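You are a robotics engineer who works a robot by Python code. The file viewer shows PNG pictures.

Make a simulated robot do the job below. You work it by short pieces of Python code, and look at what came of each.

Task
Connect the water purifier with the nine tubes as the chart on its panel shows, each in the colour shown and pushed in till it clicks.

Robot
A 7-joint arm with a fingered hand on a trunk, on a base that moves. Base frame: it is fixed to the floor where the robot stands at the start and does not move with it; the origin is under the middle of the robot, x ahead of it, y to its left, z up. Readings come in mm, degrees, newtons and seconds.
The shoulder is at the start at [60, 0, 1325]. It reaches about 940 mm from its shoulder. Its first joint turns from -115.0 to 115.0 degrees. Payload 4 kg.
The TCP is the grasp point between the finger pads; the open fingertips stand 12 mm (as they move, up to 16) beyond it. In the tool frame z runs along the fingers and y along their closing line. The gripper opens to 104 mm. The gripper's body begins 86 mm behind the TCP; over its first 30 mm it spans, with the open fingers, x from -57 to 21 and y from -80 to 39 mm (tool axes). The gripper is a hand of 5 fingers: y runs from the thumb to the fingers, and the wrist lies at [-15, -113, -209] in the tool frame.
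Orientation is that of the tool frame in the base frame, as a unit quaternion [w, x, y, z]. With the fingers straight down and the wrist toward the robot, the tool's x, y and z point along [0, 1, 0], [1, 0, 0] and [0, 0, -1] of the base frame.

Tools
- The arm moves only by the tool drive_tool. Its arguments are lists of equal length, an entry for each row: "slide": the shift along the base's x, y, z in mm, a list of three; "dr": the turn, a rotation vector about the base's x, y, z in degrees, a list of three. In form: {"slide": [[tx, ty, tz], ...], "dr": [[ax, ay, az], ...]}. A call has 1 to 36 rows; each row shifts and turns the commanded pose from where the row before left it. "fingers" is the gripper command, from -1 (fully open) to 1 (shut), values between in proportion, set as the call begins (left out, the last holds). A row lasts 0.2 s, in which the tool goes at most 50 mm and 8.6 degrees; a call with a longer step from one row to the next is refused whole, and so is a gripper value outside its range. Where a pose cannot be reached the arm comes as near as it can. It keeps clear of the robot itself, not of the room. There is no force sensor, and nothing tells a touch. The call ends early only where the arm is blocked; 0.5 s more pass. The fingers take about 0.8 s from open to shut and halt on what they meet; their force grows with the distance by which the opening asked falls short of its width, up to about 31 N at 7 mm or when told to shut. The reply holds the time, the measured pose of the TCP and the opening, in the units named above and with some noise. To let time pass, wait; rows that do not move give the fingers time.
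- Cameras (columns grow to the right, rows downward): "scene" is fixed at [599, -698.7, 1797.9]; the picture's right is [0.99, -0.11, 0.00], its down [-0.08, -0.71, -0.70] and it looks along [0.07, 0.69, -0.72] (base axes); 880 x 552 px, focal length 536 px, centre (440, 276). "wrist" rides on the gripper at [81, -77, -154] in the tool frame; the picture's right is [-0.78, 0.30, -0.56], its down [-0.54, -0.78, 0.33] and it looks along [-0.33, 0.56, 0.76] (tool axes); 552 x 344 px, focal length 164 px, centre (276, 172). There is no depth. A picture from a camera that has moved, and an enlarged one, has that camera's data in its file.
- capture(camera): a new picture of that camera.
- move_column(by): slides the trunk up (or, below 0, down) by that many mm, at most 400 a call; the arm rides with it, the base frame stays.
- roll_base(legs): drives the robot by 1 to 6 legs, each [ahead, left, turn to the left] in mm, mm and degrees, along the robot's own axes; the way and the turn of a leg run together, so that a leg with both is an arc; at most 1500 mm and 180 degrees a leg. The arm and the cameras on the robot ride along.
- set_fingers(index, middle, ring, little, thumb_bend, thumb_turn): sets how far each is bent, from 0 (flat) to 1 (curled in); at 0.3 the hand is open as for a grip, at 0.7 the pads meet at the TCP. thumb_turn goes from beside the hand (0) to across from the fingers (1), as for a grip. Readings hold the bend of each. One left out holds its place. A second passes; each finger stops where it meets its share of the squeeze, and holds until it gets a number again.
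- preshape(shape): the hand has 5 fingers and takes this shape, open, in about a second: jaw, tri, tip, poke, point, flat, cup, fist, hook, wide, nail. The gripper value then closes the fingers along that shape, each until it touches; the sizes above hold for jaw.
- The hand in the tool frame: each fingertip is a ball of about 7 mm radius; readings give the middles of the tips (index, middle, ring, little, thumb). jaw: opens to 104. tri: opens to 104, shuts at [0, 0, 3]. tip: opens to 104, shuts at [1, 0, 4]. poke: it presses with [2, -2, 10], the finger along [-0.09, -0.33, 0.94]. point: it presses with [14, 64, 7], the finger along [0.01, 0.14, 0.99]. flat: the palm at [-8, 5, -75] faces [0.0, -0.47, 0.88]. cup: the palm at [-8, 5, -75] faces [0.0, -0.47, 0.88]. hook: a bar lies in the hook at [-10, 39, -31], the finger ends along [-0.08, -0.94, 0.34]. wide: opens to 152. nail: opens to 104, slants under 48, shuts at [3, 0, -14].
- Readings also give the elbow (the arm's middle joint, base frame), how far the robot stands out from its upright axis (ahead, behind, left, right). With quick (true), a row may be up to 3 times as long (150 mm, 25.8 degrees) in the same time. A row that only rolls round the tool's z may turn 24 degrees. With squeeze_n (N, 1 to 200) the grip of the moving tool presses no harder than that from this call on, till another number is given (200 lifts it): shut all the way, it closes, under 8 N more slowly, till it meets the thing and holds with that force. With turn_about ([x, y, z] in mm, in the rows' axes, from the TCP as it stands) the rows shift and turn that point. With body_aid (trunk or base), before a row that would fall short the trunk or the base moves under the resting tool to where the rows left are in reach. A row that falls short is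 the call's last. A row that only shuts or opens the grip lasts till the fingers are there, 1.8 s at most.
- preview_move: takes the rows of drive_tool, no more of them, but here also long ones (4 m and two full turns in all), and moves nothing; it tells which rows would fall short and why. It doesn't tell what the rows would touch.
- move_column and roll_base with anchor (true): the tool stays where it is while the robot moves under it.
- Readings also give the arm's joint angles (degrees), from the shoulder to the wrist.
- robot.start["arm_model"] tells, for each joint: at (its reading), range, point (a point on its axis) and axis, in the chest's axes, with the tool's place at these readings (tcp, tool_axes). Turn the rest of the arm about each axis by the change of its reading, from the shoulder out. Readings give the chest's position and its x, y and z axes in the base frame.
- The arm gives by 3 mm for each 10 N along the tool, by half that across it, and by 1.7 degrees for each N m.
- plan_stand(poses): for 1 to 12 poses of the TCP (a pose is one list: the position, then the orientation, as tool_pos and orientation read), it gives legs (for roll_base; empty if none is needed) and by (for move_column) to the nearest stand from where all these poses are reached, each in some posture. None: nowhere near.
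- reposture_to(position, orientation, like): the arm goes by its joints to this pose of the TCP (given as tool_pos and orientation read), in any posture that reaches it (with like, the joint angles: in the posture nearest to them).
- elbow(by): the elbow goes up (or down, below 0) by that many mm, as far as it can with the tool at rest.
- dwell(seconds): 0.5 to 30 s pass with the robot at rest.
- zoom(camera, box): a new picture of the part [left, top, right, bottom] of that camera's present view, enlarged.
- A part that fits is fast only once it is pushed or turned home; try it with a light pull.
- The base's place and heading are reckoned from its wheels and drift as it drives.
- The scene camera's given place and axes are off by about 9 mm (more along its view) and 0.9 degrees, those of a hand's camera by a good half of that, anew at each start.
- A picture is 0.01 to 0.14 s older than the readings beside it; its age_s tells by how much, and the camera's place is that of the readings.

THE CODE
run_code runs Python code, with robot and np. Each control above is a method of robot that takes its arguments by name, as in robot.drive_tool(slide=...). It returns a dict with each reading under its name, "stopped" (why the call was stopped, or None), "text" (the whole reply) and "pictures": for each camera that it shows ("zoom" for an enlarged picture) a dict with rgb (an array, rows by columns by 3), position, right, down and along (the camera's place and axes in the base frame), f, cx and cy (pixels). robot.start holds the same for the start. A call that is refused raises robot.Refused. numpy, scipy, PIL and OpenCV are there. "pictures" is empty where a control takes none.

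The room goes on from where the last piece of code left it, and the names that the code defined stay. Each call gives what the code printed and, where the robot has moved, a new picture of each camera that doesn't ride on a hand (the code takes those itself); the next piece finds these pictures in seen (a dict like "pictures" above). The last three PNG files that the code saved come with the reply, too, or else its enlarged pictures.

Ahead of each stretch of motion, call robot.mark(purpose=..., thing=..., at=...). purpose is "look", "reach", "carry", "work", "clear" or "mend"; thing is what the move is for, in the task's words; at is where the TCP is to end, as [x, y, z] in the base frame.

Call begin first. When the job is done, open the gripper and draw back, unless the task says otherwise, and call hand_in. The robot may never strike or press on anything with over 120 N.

Request:
begin()

```text
The code runs in /workdir/runs/start0.
clock: 0.0
tool_pos: [349.0, -300.1, 1432.8]
orientation: [0.0, 0.707, 0.708, 0.0]
width: 103.5
shape: jaw
bend: [0.3, 0.3, 0.3, 0.3, 0.3, 0.97]
fingertips: [[5.7, 58.1, 2.3], [-11.2, 58.6, 3.7], [-28.4, 58.4, 0.6], [-43.4, 56.7, -18.2], [0.2, -59.6, 1.7]]
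joint angles: [-42.4, -12.4, -92.2, 93.7, 18.1, 63.2, -57.5]
elbow: [3.8, -50.1, 1666.8]
trunk travel left (down, up): [-905.0, 85.0]
robot x, y, heading: [-1.4, -3.1, 0.1]
stands out: [424.0, 276.0, 276.0, 369.0]
chest position: [0.1, -1.4, 1326.2]
chest axes: [[1.0, 0.0, -0.0003], [0.0, 1.0, 0.0002], [0.0003, -0.0002, 1.0]]
at 0 s; pictures: scene
```

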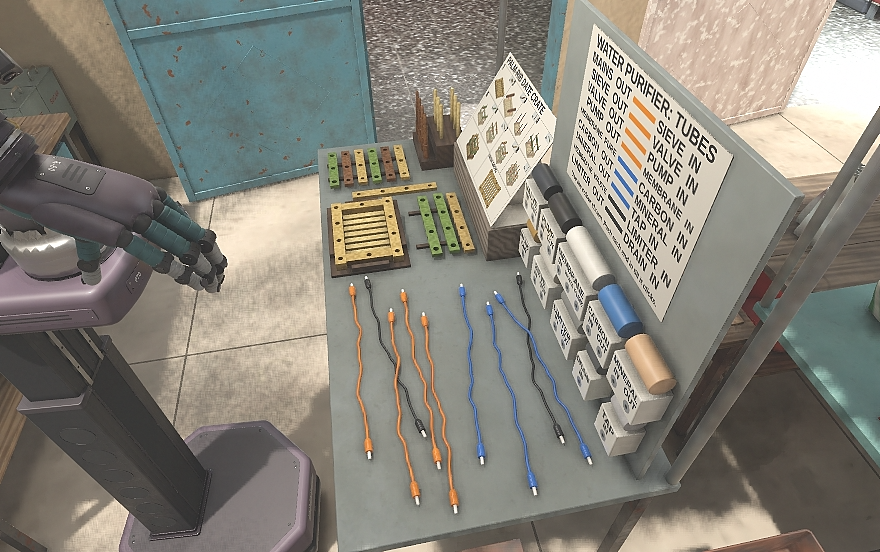

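```python
import numpy as np, cv2
from PIL import Image
print(robot.start.keys())
print(robot.start['arm_model'])
def save(p,name,scale=1):
    im=Image.fromarray(np.asarray(p['rgb']).astype(np.uint8))
    if scale!=1: im=im.resize((int(im.width*scale),int(im.height*scale)),Image.LANCZOS)
    im.save(name)
def info(p): return {k:(np.round(v,4).tolist() if k!='rgb' else np.asarray(v).shape) for k,v in p.items() if not isinstance(v,str)}
print(info(robot.start['pictures']['scene']))
r=robot.zoom(camera='scene',box=[540,10,780,330]); z1=r['pictures']['zoom']; save(z1,'z1.png'); print(info(z1))
r=robot.zoom(camera='scene',box=[500,150,700,480]); z2=r['pictures']['zoom']; save(z2,'z2.png'); print(info(z2))
r=robot.capture(camera='wrist'); w=r['pictures']['wrist']; save(w,'w.png',2); print(info(w))
```

```text
dict_keys(['stopped', 'text', 'clock', 'tool_pos', 'orientation', 'width', 'shape', 'bend', 'fingertips', 'joint angles', 'elbow', 'trunk travel left (down, up)', 'robot x, y, heading', 'stands out', 'chest position', 'chest axes', 'pictures', 'arm_model'])
{'at': [-42.41, -12.4, -92.17, 93.68, 18.14, 63.15, -57.47], 'range': [[-112.0, 112.0], [-18.0, 155.0], [-147.0, 147.0], [2.0, 152.0], [-164.0, 164.0], [-115.0, 115.0], [-172.0, 172.0]], 'point': [[59.6, 0.3, -99.9], [59.6, 0.3, 0.1], [42.9, -14.9, 102.7], [4.0, -50.4, 342.0], [77.4, -134.6, 334.1], [233.4, -313.5, 317.3], [275.6, -313.6, 261.4]], 'axis': [[0.0003, -0.0002, -1.0], [-0.6744, 0.7384, -0.0004], [-0.1589, -0.1447, 0.9766], [0.7461, 0.6302, 0.2148], [0.6555, -0.7519, -0.0705], [0.6726, 0.5387, 0.5074], [0.6025, -0.0006, -0.7981]], 'slides': [False, False, False, False, False, False, False], 'tcp': [347.0, -298.7, 108.1], 'tool_axes': [[-0.0005, 1.0, -0.0011], [1.0, 0.0005, 0.0009], [0.0009, -0.0011, -1.0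]]}
{'position': [599.0, -698.7, 1797.9], 'right': [0.9943, -0.1068, 0.0], 'down': [-0.0764, -0.7113, -0.6987], 'along': [0.0746, 0.6948, -0.7154], 'f': 536.5, 'cx': 440.0, 'cy': 276.0, 'age_s': 0.071, 'rgb': (552, 880, 3)}
{'position': [599.0, -698.7, 1797.9], 'right': [0.9943, -0.1068, 0.0], 'down': [-0.0764, -0.7113, -0.6987], 'along': [0.0746, 0.6948, -0.7154], 'f': 925.4, 'cx': 121.0, 'cy': 458.9, 'age_s': 0.071, 'rgb': (552, 880, 3)}
{'position': [599.0, -698.7, 1797.9], 'right': [0.9943, -0.1068, 0.0], 'down': [-0.0764, -0.7113, -0.6987], 'along': [0.0746, 0.6948, -0.7154], 'f': 897.4, 'cx': 172.4, 'cy': 210.8, 'age_s': 0.071, 'rgb': (552, 880, 3)}
{'position': [270.8, -216.1, 1586.2], 'right': [0.2961, -0.7758, 0.5571], 'down': [-0.7763, -0.5354, -0.3328], 'along': [0.5565, -0.3339, -0.7608], 'f': 164.4, 'cx': 276.0, 'cy': 172.0, 'age_s': 0.076, 'rgb': (344, 552, 3)}
at 0 s; pictures: z1.png, z2.png, w.png
```

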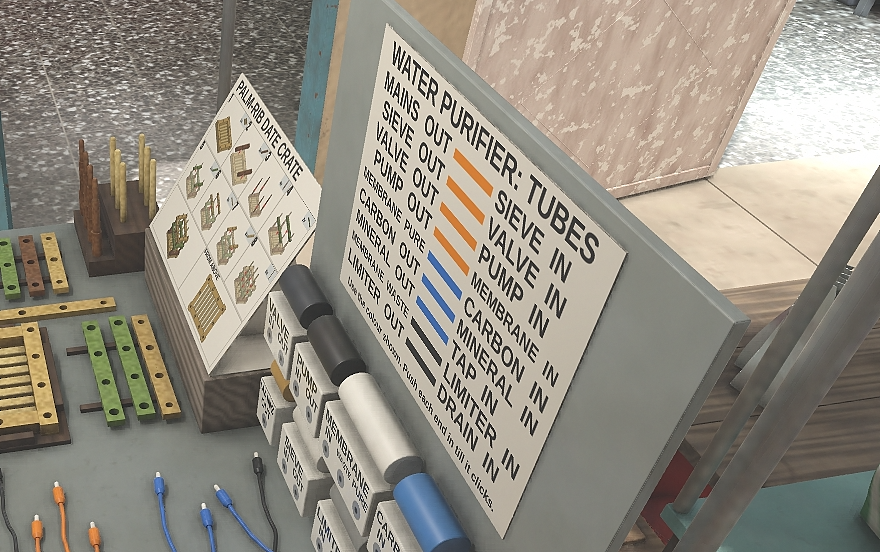

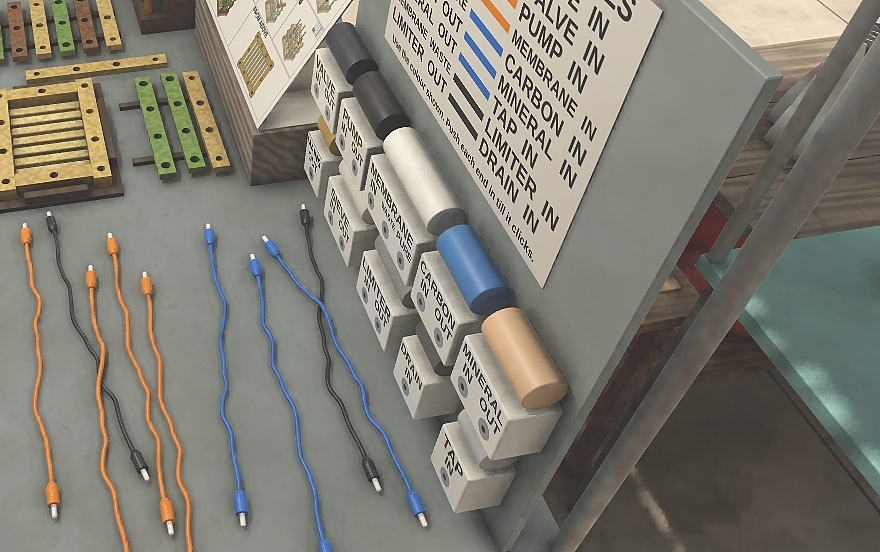

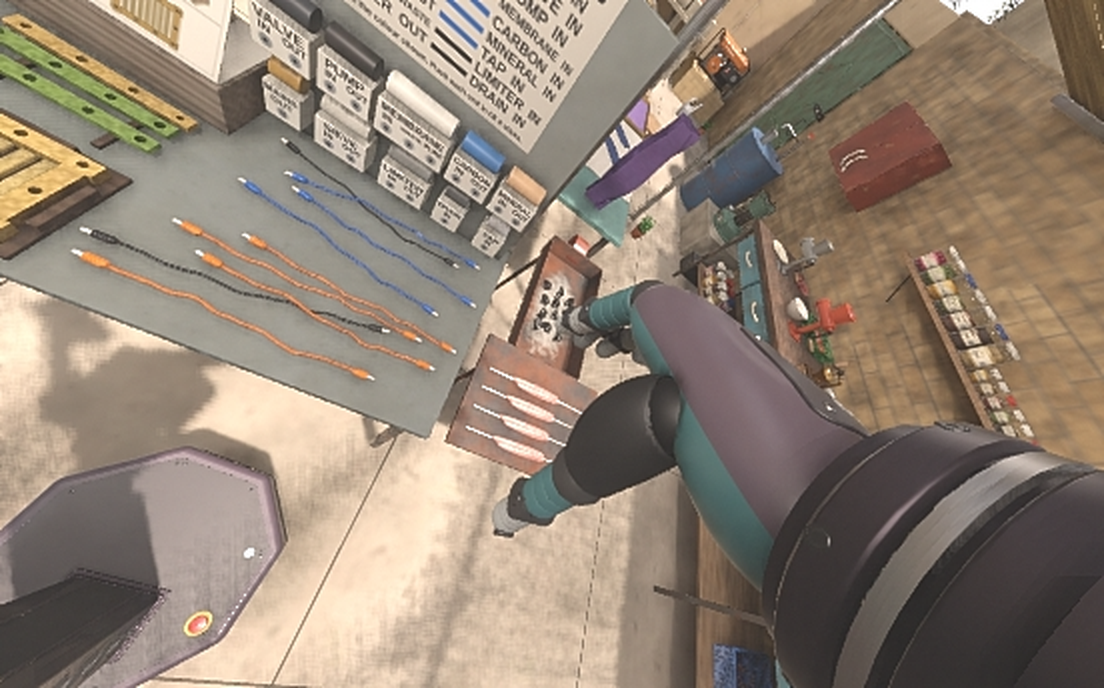

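```python
def zm(box,name,cam='scene'):
    r=robot.zoom(camera=cam,box=box); p=r['pictures']['zoom']; save(p,name); return p
zA=zm([500,160,660,290],'zA.png')
zB=zm([520,250,680,380],'zB.png')
zC=zm([550,340,700,470],'zC.png')
for p in (zA,zB,zC): print(info(p))
```

```text
{'position': [599.0, -698.7, 1797.9], 'right': [0.9943, -0.1068, 0.0], 'down': [-0.0764, -0.7113, -0.6987], 'along': [0.0746, 0.6948, -0.7154], 'f': 2277.9, 'cx': -154.5, 'cy': 492.6, 'age_s': 0.071, 'rgb': (552, 880, 3)}
{'position': [599.0, -698.7, 1797.9], 'right': [0.9943, -0.1068, 0.0], 'down': [-0.0764, -0.7113, -0.6987], 'along': [0.0746, 0.6948, -0.7154], 'f': 2277.9, 'cx': -239.4, 'cy': 110.4, 'age_s': 0.071, 'rgb': (552, 880, 3)}
{'position': [599.0, -698.7, 1797.9], 'right': [0.9943, -0.1068, 0.0], 'down': [-0.0764, -0.7113, -0.6987], 'along': [0.0746, 0.6948, -0.7154], 'f': 2277.9, 'cx': -345.5, 'cy': -271.8, 'age_s': 0.071, 'rgb': (552, 880, 3)}
at 0 s; pictures: zA.png, zB.png, zC.png
```

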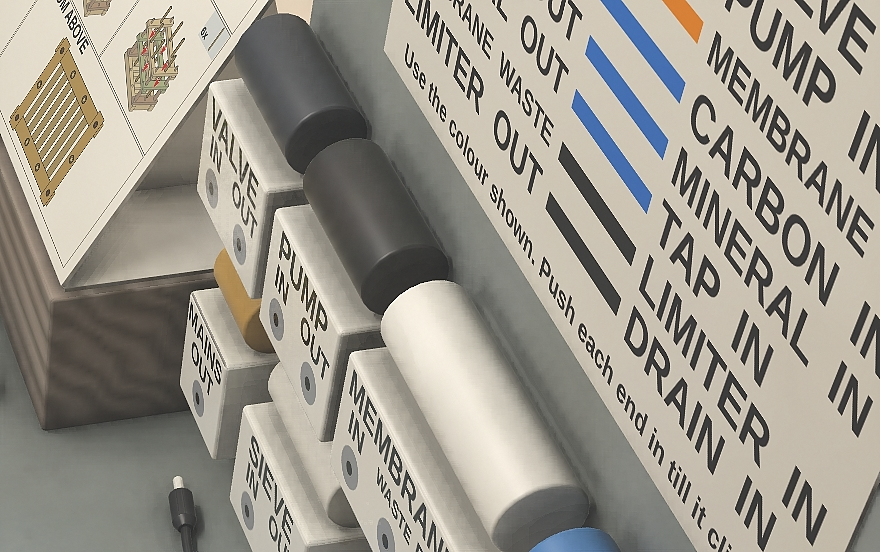

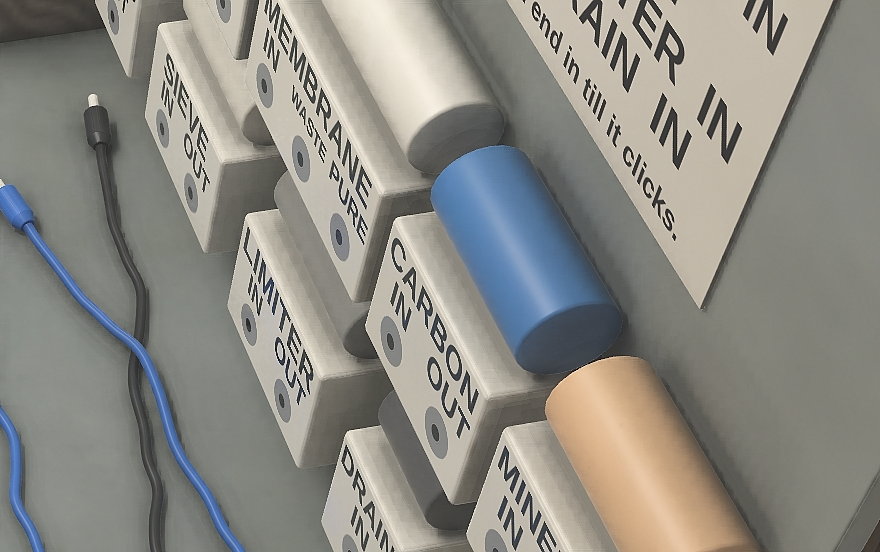

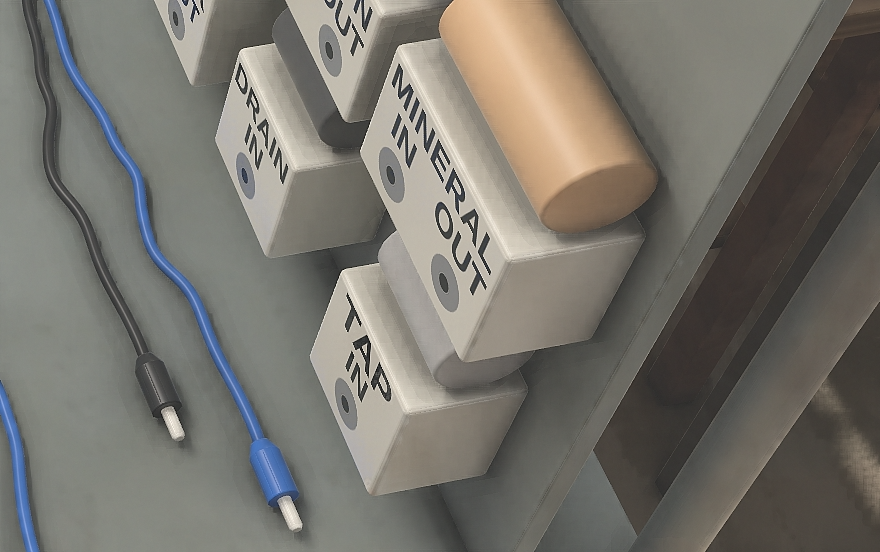

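```python
wA=zm([110,0,290,130],'wA.png','wrist')
zD=zm([335,260,545,350],'zD.png')
zE=zm([345,405,605,525],'zE.png')
for p in (wA,zD,zE): print(info(p))
```

```text
{'position': [270.8, -216.1, 1586.2], 'right': [0.2961, -0.7758, 0.5571], 'down': [-0.7763, -0.5354, -0.3328], 'along': [0.5565, -0.3339, -0.7608], 'f': 435.1, 'cx': 477.1, 'cy': 455.1, 'age_s': 0.076, 'rgb': (344, 552, 3)}
{'position': [599.0, -698.7, 1797.9], 'right': [0.9943, -0.1068, 0.0], 'down': [-0.0764, -0.7113, -0.6987], 'along': [0.0746, 0.6948, -0.7154], 'f': 2248.1, 'cx': 440.0, 'cy': 154.5, 'age_s': 0.071, 'rgb': (552, 880, 3)}
{'position': [599.0, -698.7, 1797.9], 'right': [0.9943, -0.1068, 0.0], 'down': [-0.0764, -0.7113, -0.6987], 'along': [0.0746, 0.6948, -0.7154], 'f': 1815.7, 'cx': 321.5, 'cy': -363.7, 'age_s': 0.071, 'rgb': (552, 880, 3)}
at 0 s; pictures: wA.png, zD.png, zE.png
```

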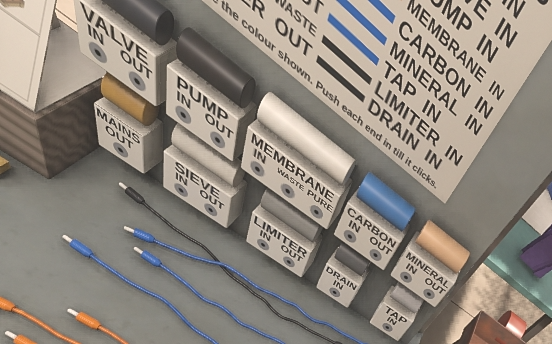

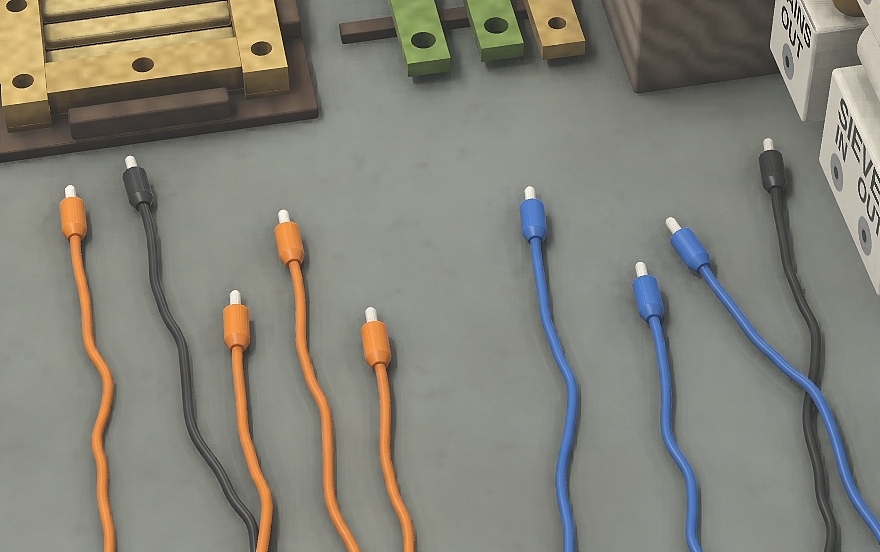

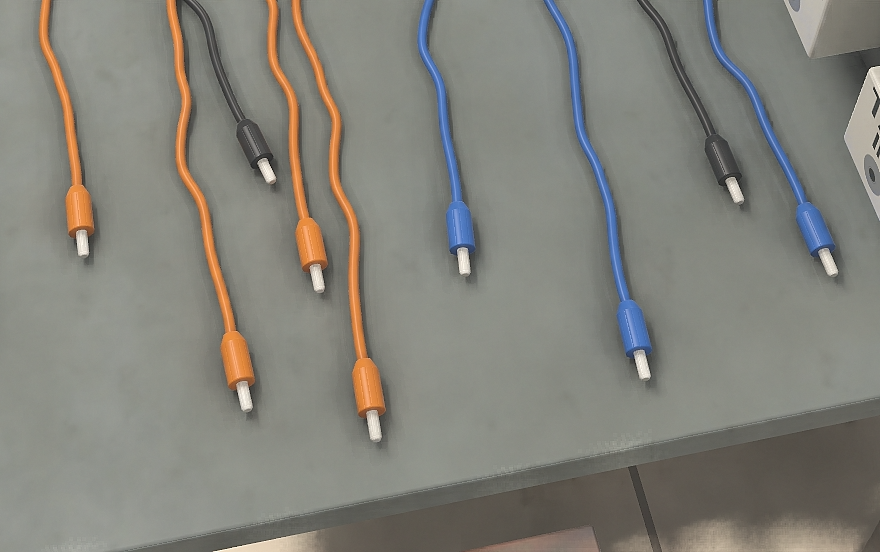

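```python
from scipy.spatial.transform import Rotation as Rot
from scipy.optimize import least_squares
def camR(p): return np.array([p['right'],p['down'],p['along']],float).T
def ray(p,u,v):
    d=camR(p)@np.array([(u-p['cx'])/p['f'],(v-p['cy'])/p['f'],1.]); return np.array(p['position'],float),d/np.linalg.norm(d)
def proj(p,X):
    q=(np.asarray(X,float)-np.array(p['position']))@camR(p); return np.stack([p['cx']+p['f']*q[...,0]/q[...,2],p['cy']+p['f']*q[...,1]/q[...,2]],-1)
def tri(rays):
    A=np.zeros((3,3));b=np.zeros(3)
    for o,d in rays:
        M=np.eye(3)-np.outer(d,d);A+=M;b+=M@o
    X=np.linalg.solve(A,b); return X,[float(np.linalg.norm(np.cross(X-o,d))) for o,d in rays]
w1=zm([125,10,217,90],'w1.png','wrist'); save(w1,'w1.png',2)
w2=zm([180,45,272,125],'w2.png','wrist'); save(w2,'w2.png',2)
print(info(w1));print(info(w2))
zH=zm([0,110,260,320],'zH.png')
```

```text
{'position': [270.8, -216.1, 1586.2], 'right': [0.2961, -0.7758, 0.5571], 'down': [-0.7763, -0.5354, -0.3328], 'along': [0.5565, -0.3339, -0.7608], 'f': 707.0, 'cx': 727.5, 'cy': 696.6, 'age_s': 0.076, 'rgb': (344, 552, 3)}
{'position': [270.8, -216.1, 1586.2], 'right': [0.2961, -0.7758, 0.5571], 'down': [-0.7763, -0.5354, -0.3328], 'along': [0.5565, -0.3339, -0.7608], 'f': 707.0, 'cx': 491.0, 'cy': 546.1, 'age_s': 0.076, 'rgb': (344, 552, 3)}
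at 0 s; pictures: w1.png, w2.png, zH.png
```

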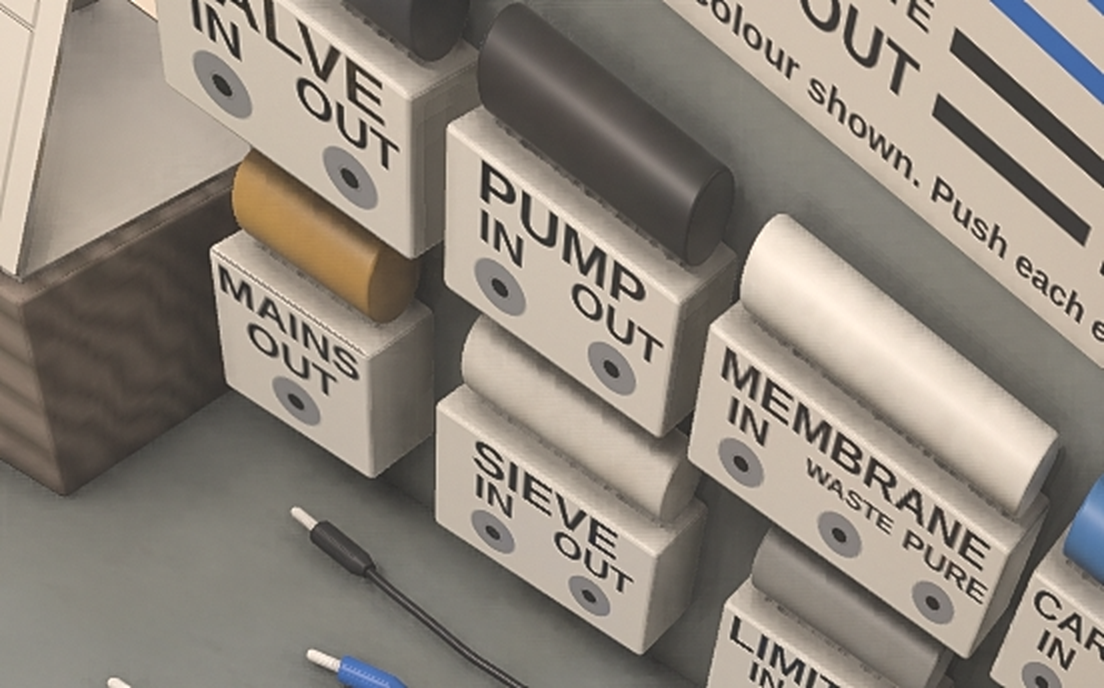

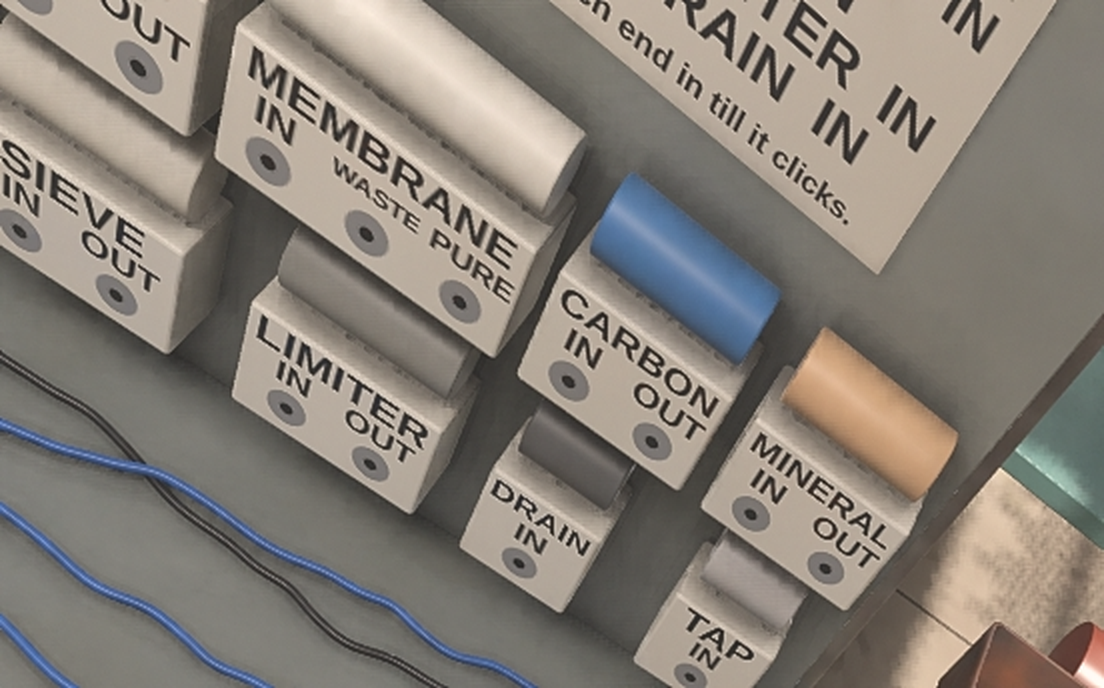

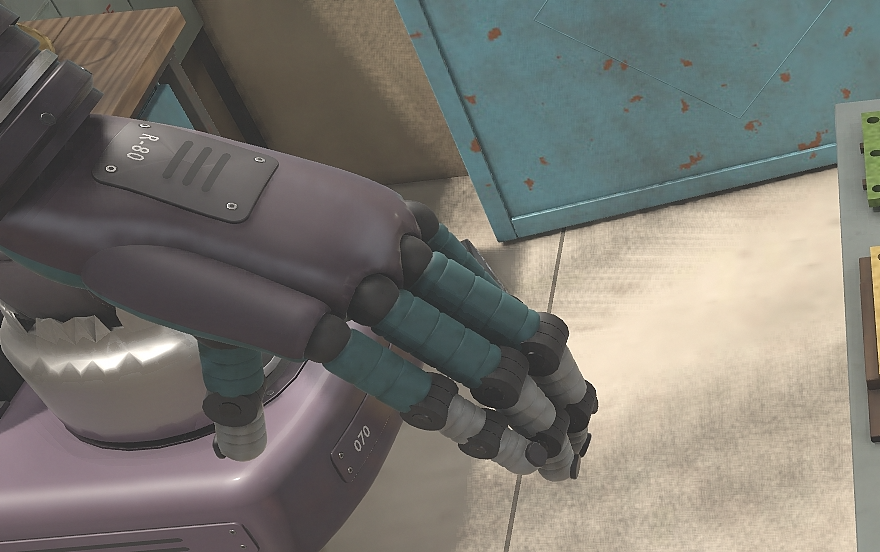

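```python
from scipy import ndimage as ndi
def darkc(p,u,v,r=7):
    g=np.asarray(p['rgb']).astype(float).mean(2)
    for it in range(2):
        u0,v0=int(round(u)),int(round(v))
        a=g[max(v0-r,0):v0+r+1,max(u0-r,0):u0+r+1]
        yy,xx=np.mgrid[max(v0-r,0):max(v0-r,0)+a.shape[0],max(u0-r,0):max(u0-r,0)+a.shape[1]]
        s=ndi.gaussian_filter(a,0.7); lo=s.min(); 
        ring=np.percentile(s,30)
        th=lo+0.55*(ring-lo)
        w=np.clip(th-s,0,None)
        lab,n=ndi.label(w>0); 
        k=lab[np.unravel_index(np.argmin(s+3*np.hypot(xx-u,yy-v)),s.shape)]
        if k>0: w=w*(lab==k)
        u,v=(w*xx).sum()/w.sum(),(w*yy).sum()/w.sum()
    return u+0.5,v+0.5
S={'VALVE IN':(zA,211,190),'VALVE OUT':(zA,239,252),'PUMP IN':(zA,276,320),'PUMP OUT':(zA,309,390),'MEMBRANE IN':(zA,349,468),'MAINS OUT':(zA,198,402),'SIEVE IN':(zB,163,129),'SIEVE OUT':(zB,191,192),
'MEMBRANE WASTE':(zB,300,159),'MEMBRANE PURE':(zB,339,237),'LIMITER IN':(zB,248,324),'LIMITER OUT':(zB,282,401),'CARBON IN':(zB,390,341),'CARBON OUT':(zB,435,432),'DRAIN IN':(zC,244,176),'MINERAL IN':(zC,391,175),'MINERAL OUT':(zC,443,283),'TAP IN':(zC,345,404)}
W={'VALVE IN':(w1,222,85),'VALVE OUT':(w1,349,177),'PUMP IN':(w1,499,287),'PUMP OUT':(w1,611,368),'MEMBRANE IN':(w1,740,462),'MAINS OUT':(w1,296,400),'SIEVE IN':(w1,492,532),'SIEVE OUT':(w1,589,595),
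'MEMBRANE WASTE':(w2,366,233),'MEMBRANE PURE':(w2,459,301),'LIMITER IN':(w2,286,408),'LIMITER OUT':(w2,370,464),'CARBON IN':(w2,568,381),'CARBON OUT':(w2,652,441),'DRAIN IN':(w2,519,562),'MINERAL IN':(w2,750,513),'MINERAL OUT':(w2,825,568),'TAP IN':(w2,690,677)}
obs=[]  # (name,cam kind,pic,u,v)
P0={}
for k in S:
    p,u,v=S[k]; a=darkc(p,u,v,7); q,u2,v2=W[k]; b=darkc(q,u2/2,v2/2,6)
    obs.append((k,'s',p,)+a); obs.append((k,'w',q,)+b)
    X,e=tri([ray(p,*a),ray(q,*b)]); P0[k]=X
    print(k,np.round(a,1),np.round(np.array(b)*2,1),np.round(X,1),np.round(e,1))
w3=zm([20,80,140,150],'w3.png','wrist'); save(w3,'w3.png',2)
w4=zm([160,115,260,200],'w4.png','wrist'); save(w4,'w4.png',2)
w5=zm([100,60,192,117],'w5.png','wrist'); save(w5,'w5.png',2)
```

```text
VALVE IN [211.2 188.5] [222.2  85.6] [921.3 319.1 982.1] [3. 3.]
VALVE OUT [239.1 247.3] [349.6 178.4] [925.7 266.4 981.6] [3.4 3.4]
PUMP IN [275.9 320. ] [499.9 287.9] [930.1 199.7 983.7] [2.2 2.2]
PUMP OUT [307.5 384.2] [611.3 369.2] [934.1 147.  984.2] [1.8 1.8]
MEMBRANE IN [349.2 468.3] [741.  463.7] [938.7  81.8 985.4] [1.2 1.2]
MAINS OUT [197.5 398.7] [296.  401.8] [926.2 300.6 831.6] [2.6 2.6]
SIEVE IN [162.1 129. ] [492.5 532.5] [933.5 199.8 833.4] [1.8 1.8]
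SIEVE OUT [190.4 193. ] [588.9 596.4] [937.3 146.7 834.6] [1.3 1.3]
MEMBRANE WASTE [300.3 159.3] [366.3 234.5] [942.4  29.2 986.3] [0.8 0.8]
MEMBRANE PURE [338.8 237. ] [459.7 302.4] [946.1 -23.2 987.3] [0.3 0.3]
LIMITER IN [248.4 324.7] [286.4 408.8] [944.3  46.3 836.7] [0.5 0.5]
LIMITER OUT [281.7 401. ] [370.1 464.6] [948.2  -6.4 837.3] [0.3 0.3]
CARBON IN [390.4 341.1] [568.5 381.8] [950.8 -87.9 988.2] [0.2 0.2]
CARBON OUT [435.2 431.5] [651.7 442.4] [ 954.5 -140.1  989.2] [0.7 0.7]
DRAIN IN [244.5 175.6] [519.  563.7] [ 955.2 -106.1  839.2] [0.5 0.5]
MINERAL IN [392.5 174.4] [750.9 514.7] [ 960.3 -205.7  989.3] [1.2 1.2]
MINERAL OUT [444.7 285.6] [825.3 568.8] [ 964.1 -258.1  989.2] [0.8 0.8]
TAP IN [345.3 404.6] [690.3 677.7] [ 964.8 -231.6  840.5] [1.1 1.1]
at 0 s; pictures: w3.png, w4.png, w5.png
```

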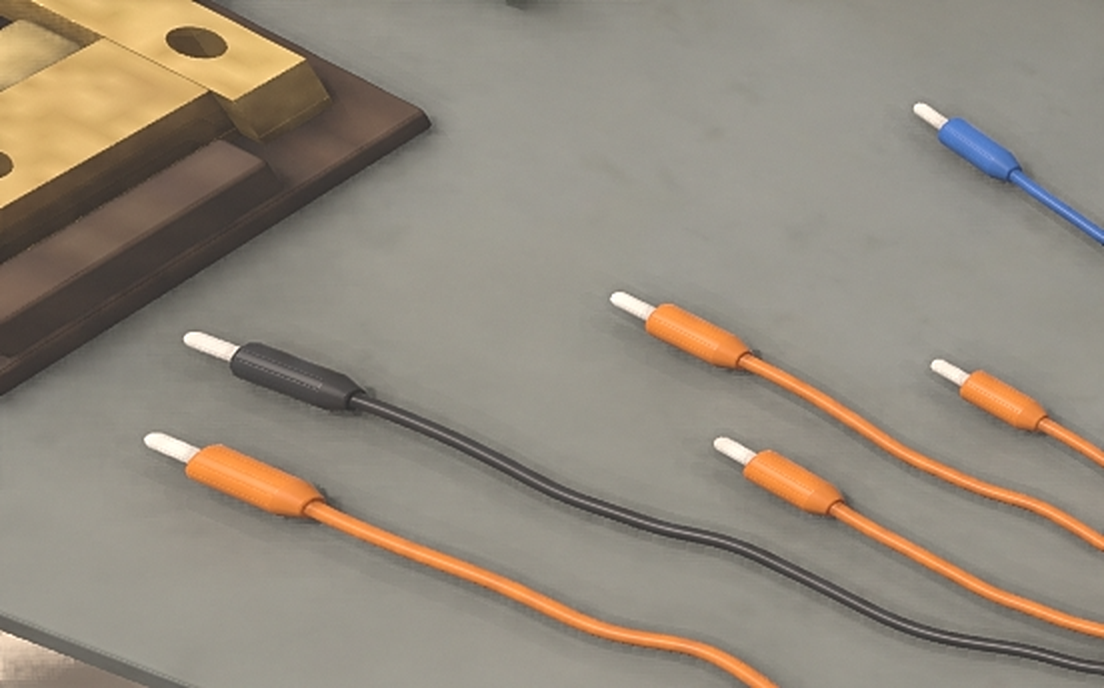

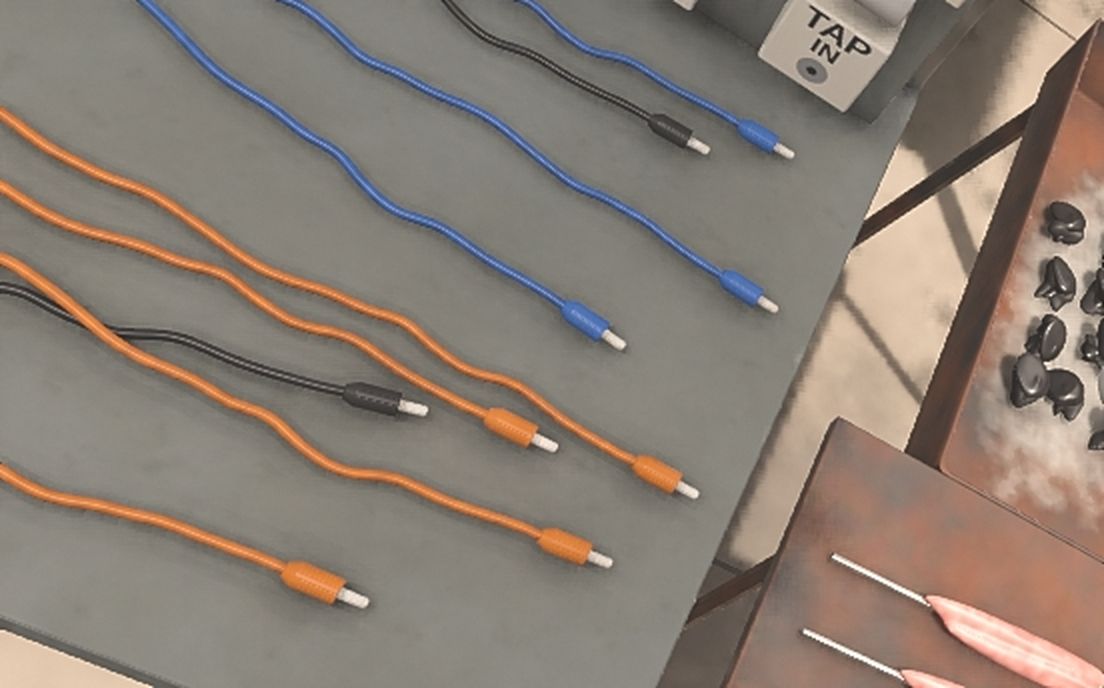

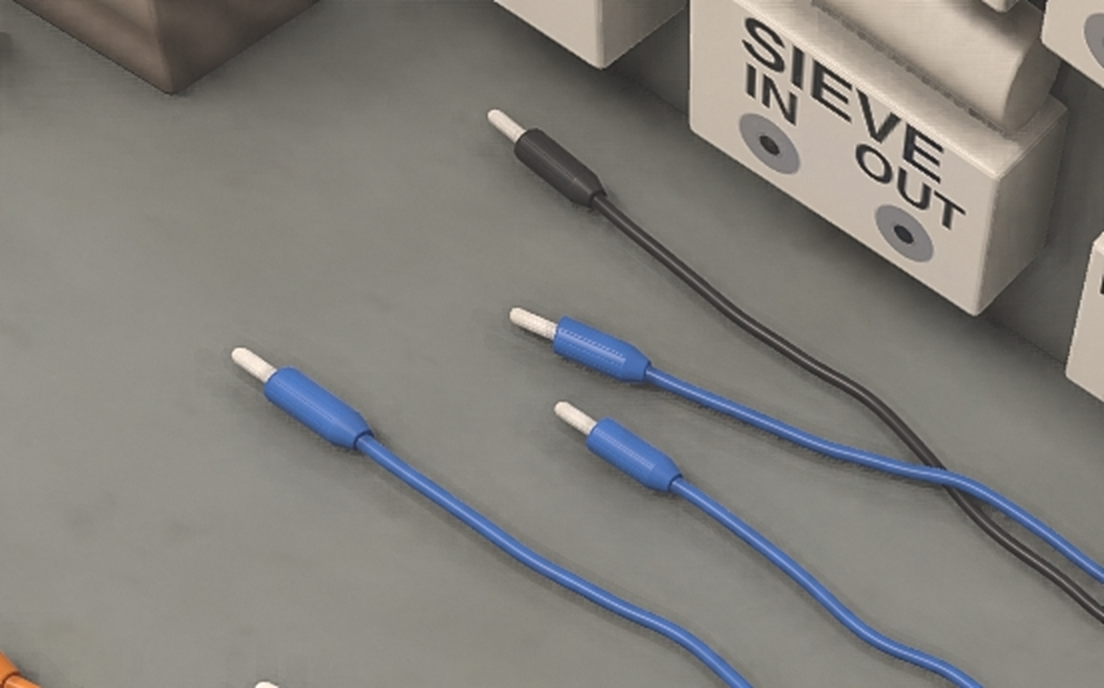

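```python
far={'O1':((70,189),(75,236),w3,(151,439),(314,509)),'K1':((130,160),(143,205),w3,(191,338),(355,401)),'O2':((235,294),(237,348),w3,(720,444),(837,509)),'O3':((283,214),(294,262),w3,(617,298),(745,360)),'O4':((371,311),(379,366),w3,(937,365),(1043,425)),
'B1':((529,190),(535,239),w5,(239,355),(363,439)),'B2':((641,266),(653,318),w5,(562,409),(676,485)),'B3':((672,222),(703,268),w5,(517,315),(647,375)),'K2':((768,142),(775,189),w5,(495,116),(598,201))}
near={'O1':((83,253),(76,186),w4,(363,602),(284,570)),'K1':((271,179),(241,121),w4,(422,410),(346,393)),'O2':((247,407),(230,332),w4,(606,562),(541,538)),'O3':((319,288),(305,219),w4,(552,446),(487,415)),'O4':((375,437),(363,359),w4,(693,493),(635,462)),
'B1':((464,272),(456,202),w4,(620,345),(566,306)),'B2':((644,375),(626,300),w4,(772,308),(723,275)),'B3':((832,272),(804,203),w4,(789,154),(739,125)),'K2':((739,200),(711,136),w4,(705,149),(652,120))}
for D,zp,e in ((far,zD,'f'),(near,zE,'n')):
    for k,(t,r_,wp,tw,rw) in D.items():
        for s,a,b in (('t',t,tw),('r',r_,rw)):
            nm=k+e+s
            obs.append((nm,'s',zp,a[0],a[1])); obs.append((nm,'w',wp,b[0]/2,b[1]/2))
            P0[nm]=tri([ray(zp,*a),ray(wp,b[0]/2,b[1]/2)])[0]
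ports=list(S.keys()); upper=[k for k in ports if P0[k][2]>900]
def corr(p,c):
    R=camR(p); U,_,Vt=np.linalg.svd(R); R=U@Vt
    R2=R@Rot.from_rotvec(np.radians(c[3:6])).as_matrix(); q=dict(p)
    q['position']=np.array(p['position'],float)+R@c[:3]; q['right'],q['down'],q['along']=R2.T; return q
pl=[k for k in P0 if k not in ports]
def unpack(x):
    cs,cw=x[:6],x[6:12]; x0,yaw,zu,zl,zt=x[12:17]; P={}
    t=np.array([-np.sin(np.radians(yaw)),np.cos(np.radians(yaw)),0])
    for i,k in enumerate(ports): P[k]=np.array([x0,0,zu if k in upper else zl])+t*x[17+i]
    for i,k in enumerate(pl): P[k]=np.array([x[35+2*i],x[36+2*i],zt])
    return cs,cw,P
def res(x):
    cs,cw,P=unpack(x); r=[]
    for k,c,p,u,v in obs:
        q=corr(p,cs if c=='s' else cw); s=0.4 if k in ports else 1.5
        r+=list((proj(q,P[k])-[u,v])/s)
    r+=list(cs[:3]/[5,5,8])+list(cs[3:]/0.55)+list(cw[:3]/3.5)+list(cw[3:]/0.35)
    return np.array(r)
x=np.r_[np.zeros(12),945,4,986,836,np.mean([P0[k][2] for k in pl]),[P0[k][1] for k in ports],np.ravel([P0[k][:2] for k in pl])]
sol=least_squares(res,x); cs,cw,P=unpack(sol.x); sd=np.sqrt(np.diag(np.linalg.inv(sol.jac.T@sol.jac)))
print(np.round(sol.x[:17],2),np.round(sd[:17],2),np.sqrt(np.mean(sol.fun**2)))
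for k in ports: print(k,np.round(P[k],1))
for k in far:
    for e in 'fn':
        t,r_=P[k+e+'t'],P[k+e+'r']; d=t-r_; print(k,e,np.round(t,1),np.round(r_,1),round(np.linalg.norm(d),1),round(np.degrees(np.arctan2(d[1],d[0])),1))
    print('  span',np.linalg.norm(P[k+'fr']-P[k+'nr']).round())
```

```text
[-2.43000e+00  2.56000e+00 -2.55000e+00  4.90000e-01 -6.40000e-01
  2.30000e-01 -1.70000e-01 -1.79000e+00 -4.00000e-02 -1.00000e-01
  1.40000e-01 -2.10000e-01  9.23360e+02  4.91000e+00  1.00464e+03
  8.62570e+02  7.93870e+02] [ 4.27  3.45  5.81  0.08  0.2   0.2   3.46  3.04  3.11  0.19  0.16  0.22
  7.62  0.28  8.06  9.74 10.46] 0.6062969111378875
VALVE IN [ 897.6  299.9 1004.6]
VALVE OUT [ 902.   248.5 1004.6]
PUMP IN [ 907.4  185.4 1004.6]
PUMP OUT [ 911.8  134.5 1004.6]
MEMBRANE IN [ 917.2   71.8 1004.6]
MAINS OUT [899.4 278.9 862.6]
SIEVE IN [907.7 182.8 862.6]
SIEVE OUT [912.  132.1 862.6]
MEMBRANE WASTE [ 921.5   21.1 1004.6]
MEMBRANE PURE [ 925.9  -29.5 1004.6]
LIMITER IN [920.3  35.9 862.6]
LIMITER OUT [924.7 -15.1 862.6]
CARBON IN [ 931.3  -92.3 1004.6]
CARBON OUT [ 935.6 -142.9 1004.6]
DRAIN IN [ 932.9 -111.3  862.6]
MINERAL IN [ 941.2 -207.4 1004.6]
MINERAL OUT [ 945.6 -259.1 1004.6]
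TAP IN [ 943.4 -233.4  862.6]
O1 f [455.1 288.5 793.9] [459.1 245.7 793.9] 43.0 95.4
O1 n [ 496.9 -197.1  793.9] [ 493.1 -154.6  793.9] 42.7 -84.8
  span 402.0
K1 f [492.4 309.8 793.9] [500.3 268.  793.9] 42.5 100.7
K1 n [ 609.9 -162.2  793.9] [ 595.  -122.6  793.9] 42.3 -69.4
  span 402.0
O2 f [553.8 189.6 793.9] [553.7 146.8 793.9] 42.8 89.8
O2 n [ 585.5 -296.2  793.9] [ 579.  -254.   793.9] 42.7 -81.2
  span 402.0
O3 f [585.8 252.  793.9] [590.5 210.  793.9] 42.2 96.3
O3 n [ 631.8 -233.   793.9] [ 627.8 -190.6  793.9] 42.6 -84.6
  span 402.0
O4 f [633.2 167.2 793.9] [634.5 124.4 793.9] 42.8 91.8
O4 n [ 653.5 -319.8  793.9] [ 652.  -277.1  793.9] 42.7 -87.9
  span 402.0
B1 f [738.7 254.6 793.9] [737.1 212.6 793.9] 42.0 87.9
B1 n [ 716.1 -232.5  793.9] [ 718.3 -189.7  793.9] 42.9 -92.9
  span 403.0
B2 f [797.  184.5 793.9] [797.3 142.3 793.9] 42.2 90.4
B2 n [ 805.8 -302.3  793.9] [ 805.3 -259.6  793.9] 42.7 -89.3
  span 402.0
B3 f [821.6 218.4 793.9] [833.4 178.  793.9] 42.1 106.3
B3 n [ 926.9 -255.3  793.9] [ 922.9 -212.5  793.9] 43.0 -84.7
  span 401.0
K2 f [894.1 279.3 793.9] [889.8 237.1 793.9] 42.4 84.2
K2 n [ 885.5 -205.8  793.9] [ 879.5 -163.6  793.9] 42.6 -81.9
  span 401.0
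at 0 s; pictures: none, as the robot has not moved
```

```python
w6=zm([0,0,200,125],'w6.png','wrist'); save(w6,'w6.png',2)
w7=zm([0,110,280,344],'w7.png','wrist'); save(w7,'w7.png',2)
zF=zm([310,40,590,300],'zF.png')
sc=robot.start['pictures']['scene']
def onz(p,u,v,z):
    o,d=ray(p,u,v); return o+d*(z-o[2])/d[2]
scc=corr(sc,cs)
for uv in [(319,149),(340,550),(680,486),(487,260),(331,277),(411,266),(432,257),(474,253)]: print(uv,onz(scc,*uv,786).round())
```

```text
(319, 149) [331. 969. 786.]
(340, 550) [ 443. -360.  786.]
(680, 486) [1085. -313.  786.]
(487, 260) [822. 346. 786.]
(331, 277) [399. 328. 786.]
(411, 266) [613. 346. 786.]
(432, 257) [673. 375. 786.]
(474, 253) [791. 378. 786.]
at 0 s; pictures: w6.png, w7.png, zF.png
```

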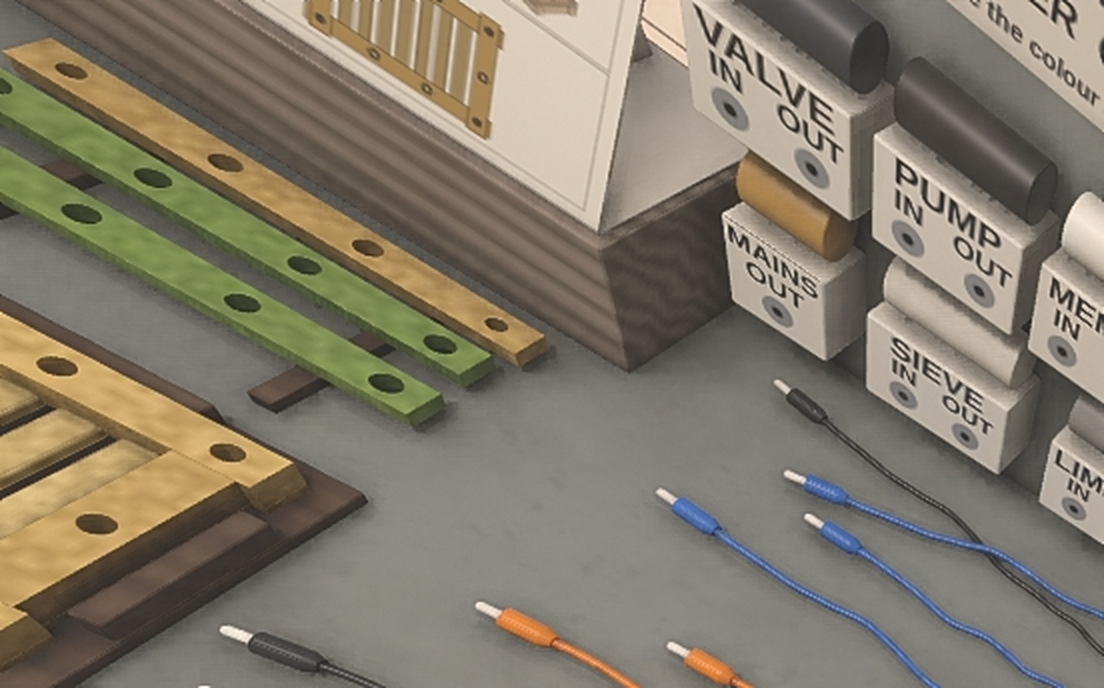

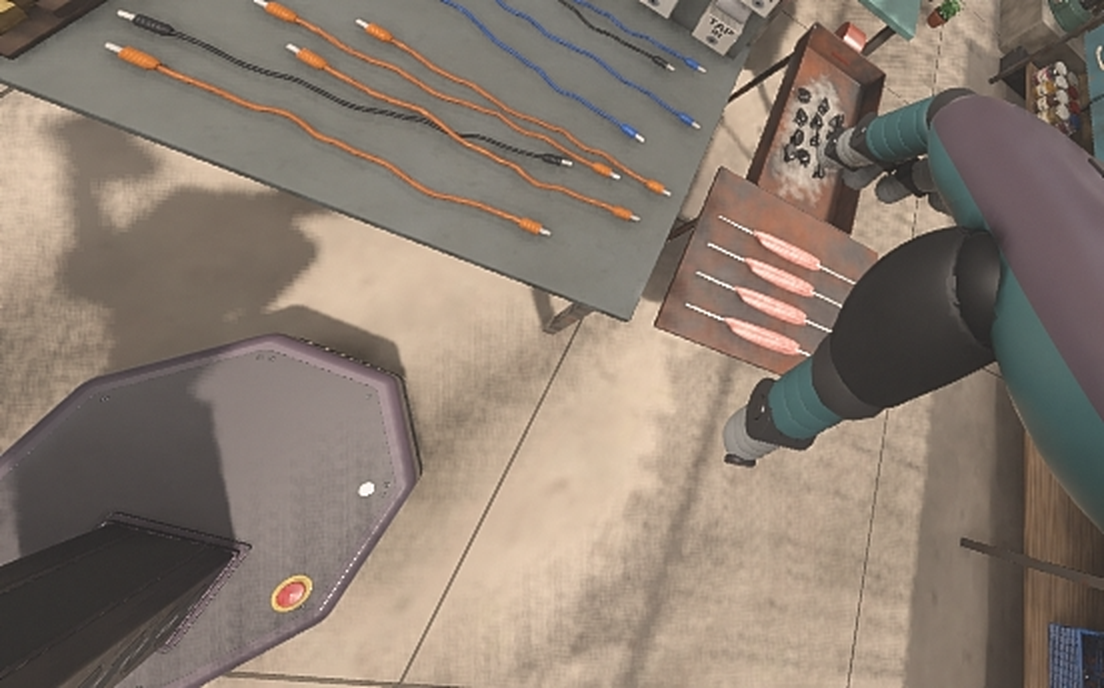

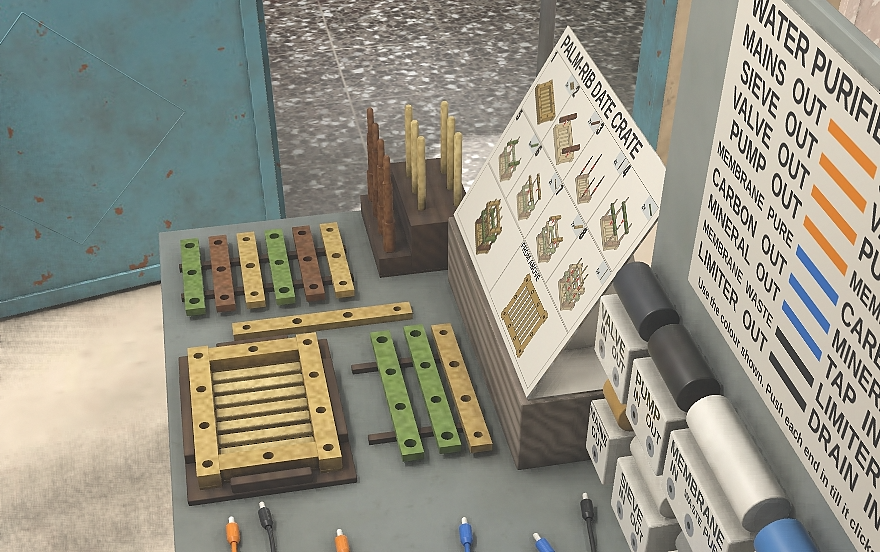

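```python
def T2(sp,a,wp,b,s=2):
    X,e=tri([ray(corr(sp,cs),*a),ray(corr(wp,cw),b[0]/s,b[1]/s)]); return X.round(1),np.round(e,1)
print('stand foot',T2(zA,(47,430),w6,(627,370)))
print('board low corner',T2(zA,(64,286),w6,(594,229)))
print('mains box low right',T2(zA,(217,458),w1,(374,477)))
print('mains box top right',T2(zA,(227,368),w1,(368,358)))
print('mains box top left',T2(zA,(192,292),w1,(211,250)))
print('valve box low right',T2(zA,(252,298),w1,(412,257)))
print('valve box top right',T2(zA,(272,189),w1,(412,96)))
print('tap low right',T2(zC,(370,494),w4,(846,110)))
print('mineral low right',T2(zC,(466,361),w2,(845,609)))
print('mineral top right',T2(zC,(511,260),w2,(897,533)))
print('mineral top right back',T2(zC,(644,232),w2,(921,505)))
print('chart low right',T2(zB,(703,309),w2,(878,273)))
for uv in [(567,26),(454,215),(665,168),(527,396)]:
    o,d=ray(corr(zF,cs),*uv); print(uv,[(o+d*(y-o[1])/d[1]).round() for y in (350,700,750,800)])
print('leg foot',onz(corr(w7,cw),551/2,330/2,0), 'table corner',onz(corr(w7,cw),628/2,320/2,786))
AM=robot.start['arm_model']; q0=np.array(AM['at']); RNG=np.array(AM['range']); AP=np.array(AM['point']); AA=np.array(AM['axis']); AA/=np.linalg.norm(AA,axis=1)[:,None]
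T0=np.array(AM['tcp']); R0=np.array(AM['tool_axes']).T
U,_,Vt=np.linalg.svd(R0);R0=U@Vt
def fk(q,full=False):
    R=np.eye(3);t=np.zeros(3);pts=[];ax=[]
    for i in range(7):
        pts.append(R@AP[i]+t);ax.append(R@AA[i])
        Ri=Rot.from_rotvec(AA[i]*np.radians(q[i]-q0[i])).as_matrix()
        t=t+R@(AP[i]-Ri@AP[i]);R=R@Ri
    return (R@T0+t,R@R0,np.array(pts),np.array(ax)) if full else (R@T0+t,R@R0)
print(fk(np.zeros(7),True))
```

```text
stand foot (array([822.9, 343.7, 784.1]), array([0.4, 0.4]))
board low corner (array([828.1, 349.3, 899.3]), array([0.2, 0.2]))
mains box low right (array([905.5, 244.4, 844.7]), array([0.7, 0.7]))
mains box top right (array([903.7, 244.5, 917.4]), array([0.4, 0.4]))
mains box top left (array([898. , 313.6, 917.1]), array([0.3, 0.3]))
valve box low right (array([905.5, 224.1, 987.4]), array([0.1, 0.1]))
valve box top right (array([ 908. ,  226.1, 1059.3]), array([0.8, 0.8]))
tap low right (array([ 946.7, -268.1,  847.4]), array([0.6, 0.6]))
mineral low right (array([ 950.5, -282. ,  985.6]), array([0.2, 0.2]))
mineral top right (array([ 952.9, -277.7, 1051.9]), array([0.3, 0.3]))
mineral top right back (array([1001.3, -277.5, 1049.1]), array([7.9, 7.9]))
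chart low right (array([ 995.8, -191.9, 1137.4]), array([0.3, 0.3]))
(567, 26) [array([ 839.,  350., 1352.]), array([ 920.,  700., 1203.]), array([ 931.,  750., 1182.]), array([ 943.,  800., 1161.])]
(454, 215) [array([ 734.,  350., 1158.]), array([780., 700., 945.]), array([787., 750., 915.]), array([793., 800., 884.])]
(665, 168) [array([ 955.,  350., 1198.]), array([1075.,  700.,  998.]), array([1092.,  750.,  969.]), array([1109.,  800.,  941.])]
(527, 396) [array([827., 350., 901.]), array([904., 700., 603.]), array([914., 750., 560.]), array([925., 800., 518.])]
leg foot [ 488.03611684 -330.54679505    0.        ] table corner [ 438.54946623 -362.65899347  786.        ]
(array([ 94.62595253,  15.4669981 , 935.53204694]), array([[ 7.57775791e-05, -7.98882928e-01,  6.01486544e-01],
       [ 9.99999987e-01,  1.45027177e-04,  6.66384945e-05],
       [-1.40468251e-04,  6.01486531e-01,  7.98882928e-01]]), array([[ 5.96000000e+01,  3.00000000e-01, -9.99000000e+01],
       [ 5.95786615e+01,  2.85000310e-01,  9.99965984e-02],
       [ 5.95332738e+01,  3.09025048e-01,  1.05155636e+02],
       [ 5.94913529e+01,  3.51187823e-01,  3.50182056e+02],
       [ 5.94539561e+01,  3.71582596e-01,  4.62162448e+02],
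       [ 5.93997115e+01,  4.36380268e-01,  7.00119257e+02],
       [ 5.93241927e+01,  4.13454609e-01,  7.70159629e+02]]), array([[ 2.99999981e-04, -1.99999987e-04, -9.99999935e-01],
       [ 6.51624327e-05,  9.99999967e-01, -2.49979193e-04],
       [-4.01505821e-04,  1.75044773e-04,  9.99999904e-01],
       [ 1.16524079e-04,  9.99999982e-01, -1.46546450e-04],
       [-3.74127798e-04,  2.24361575e-04,  9.99999905e-01],
       [ 1.38212698e-04,  9.99999978e-01, -1.55241510e-04],
       [-3.80244568e-04,  1.17634308e-04,  9.99999921e-01]]))
at 0 s; pictures: none, as the robot has not moved
```

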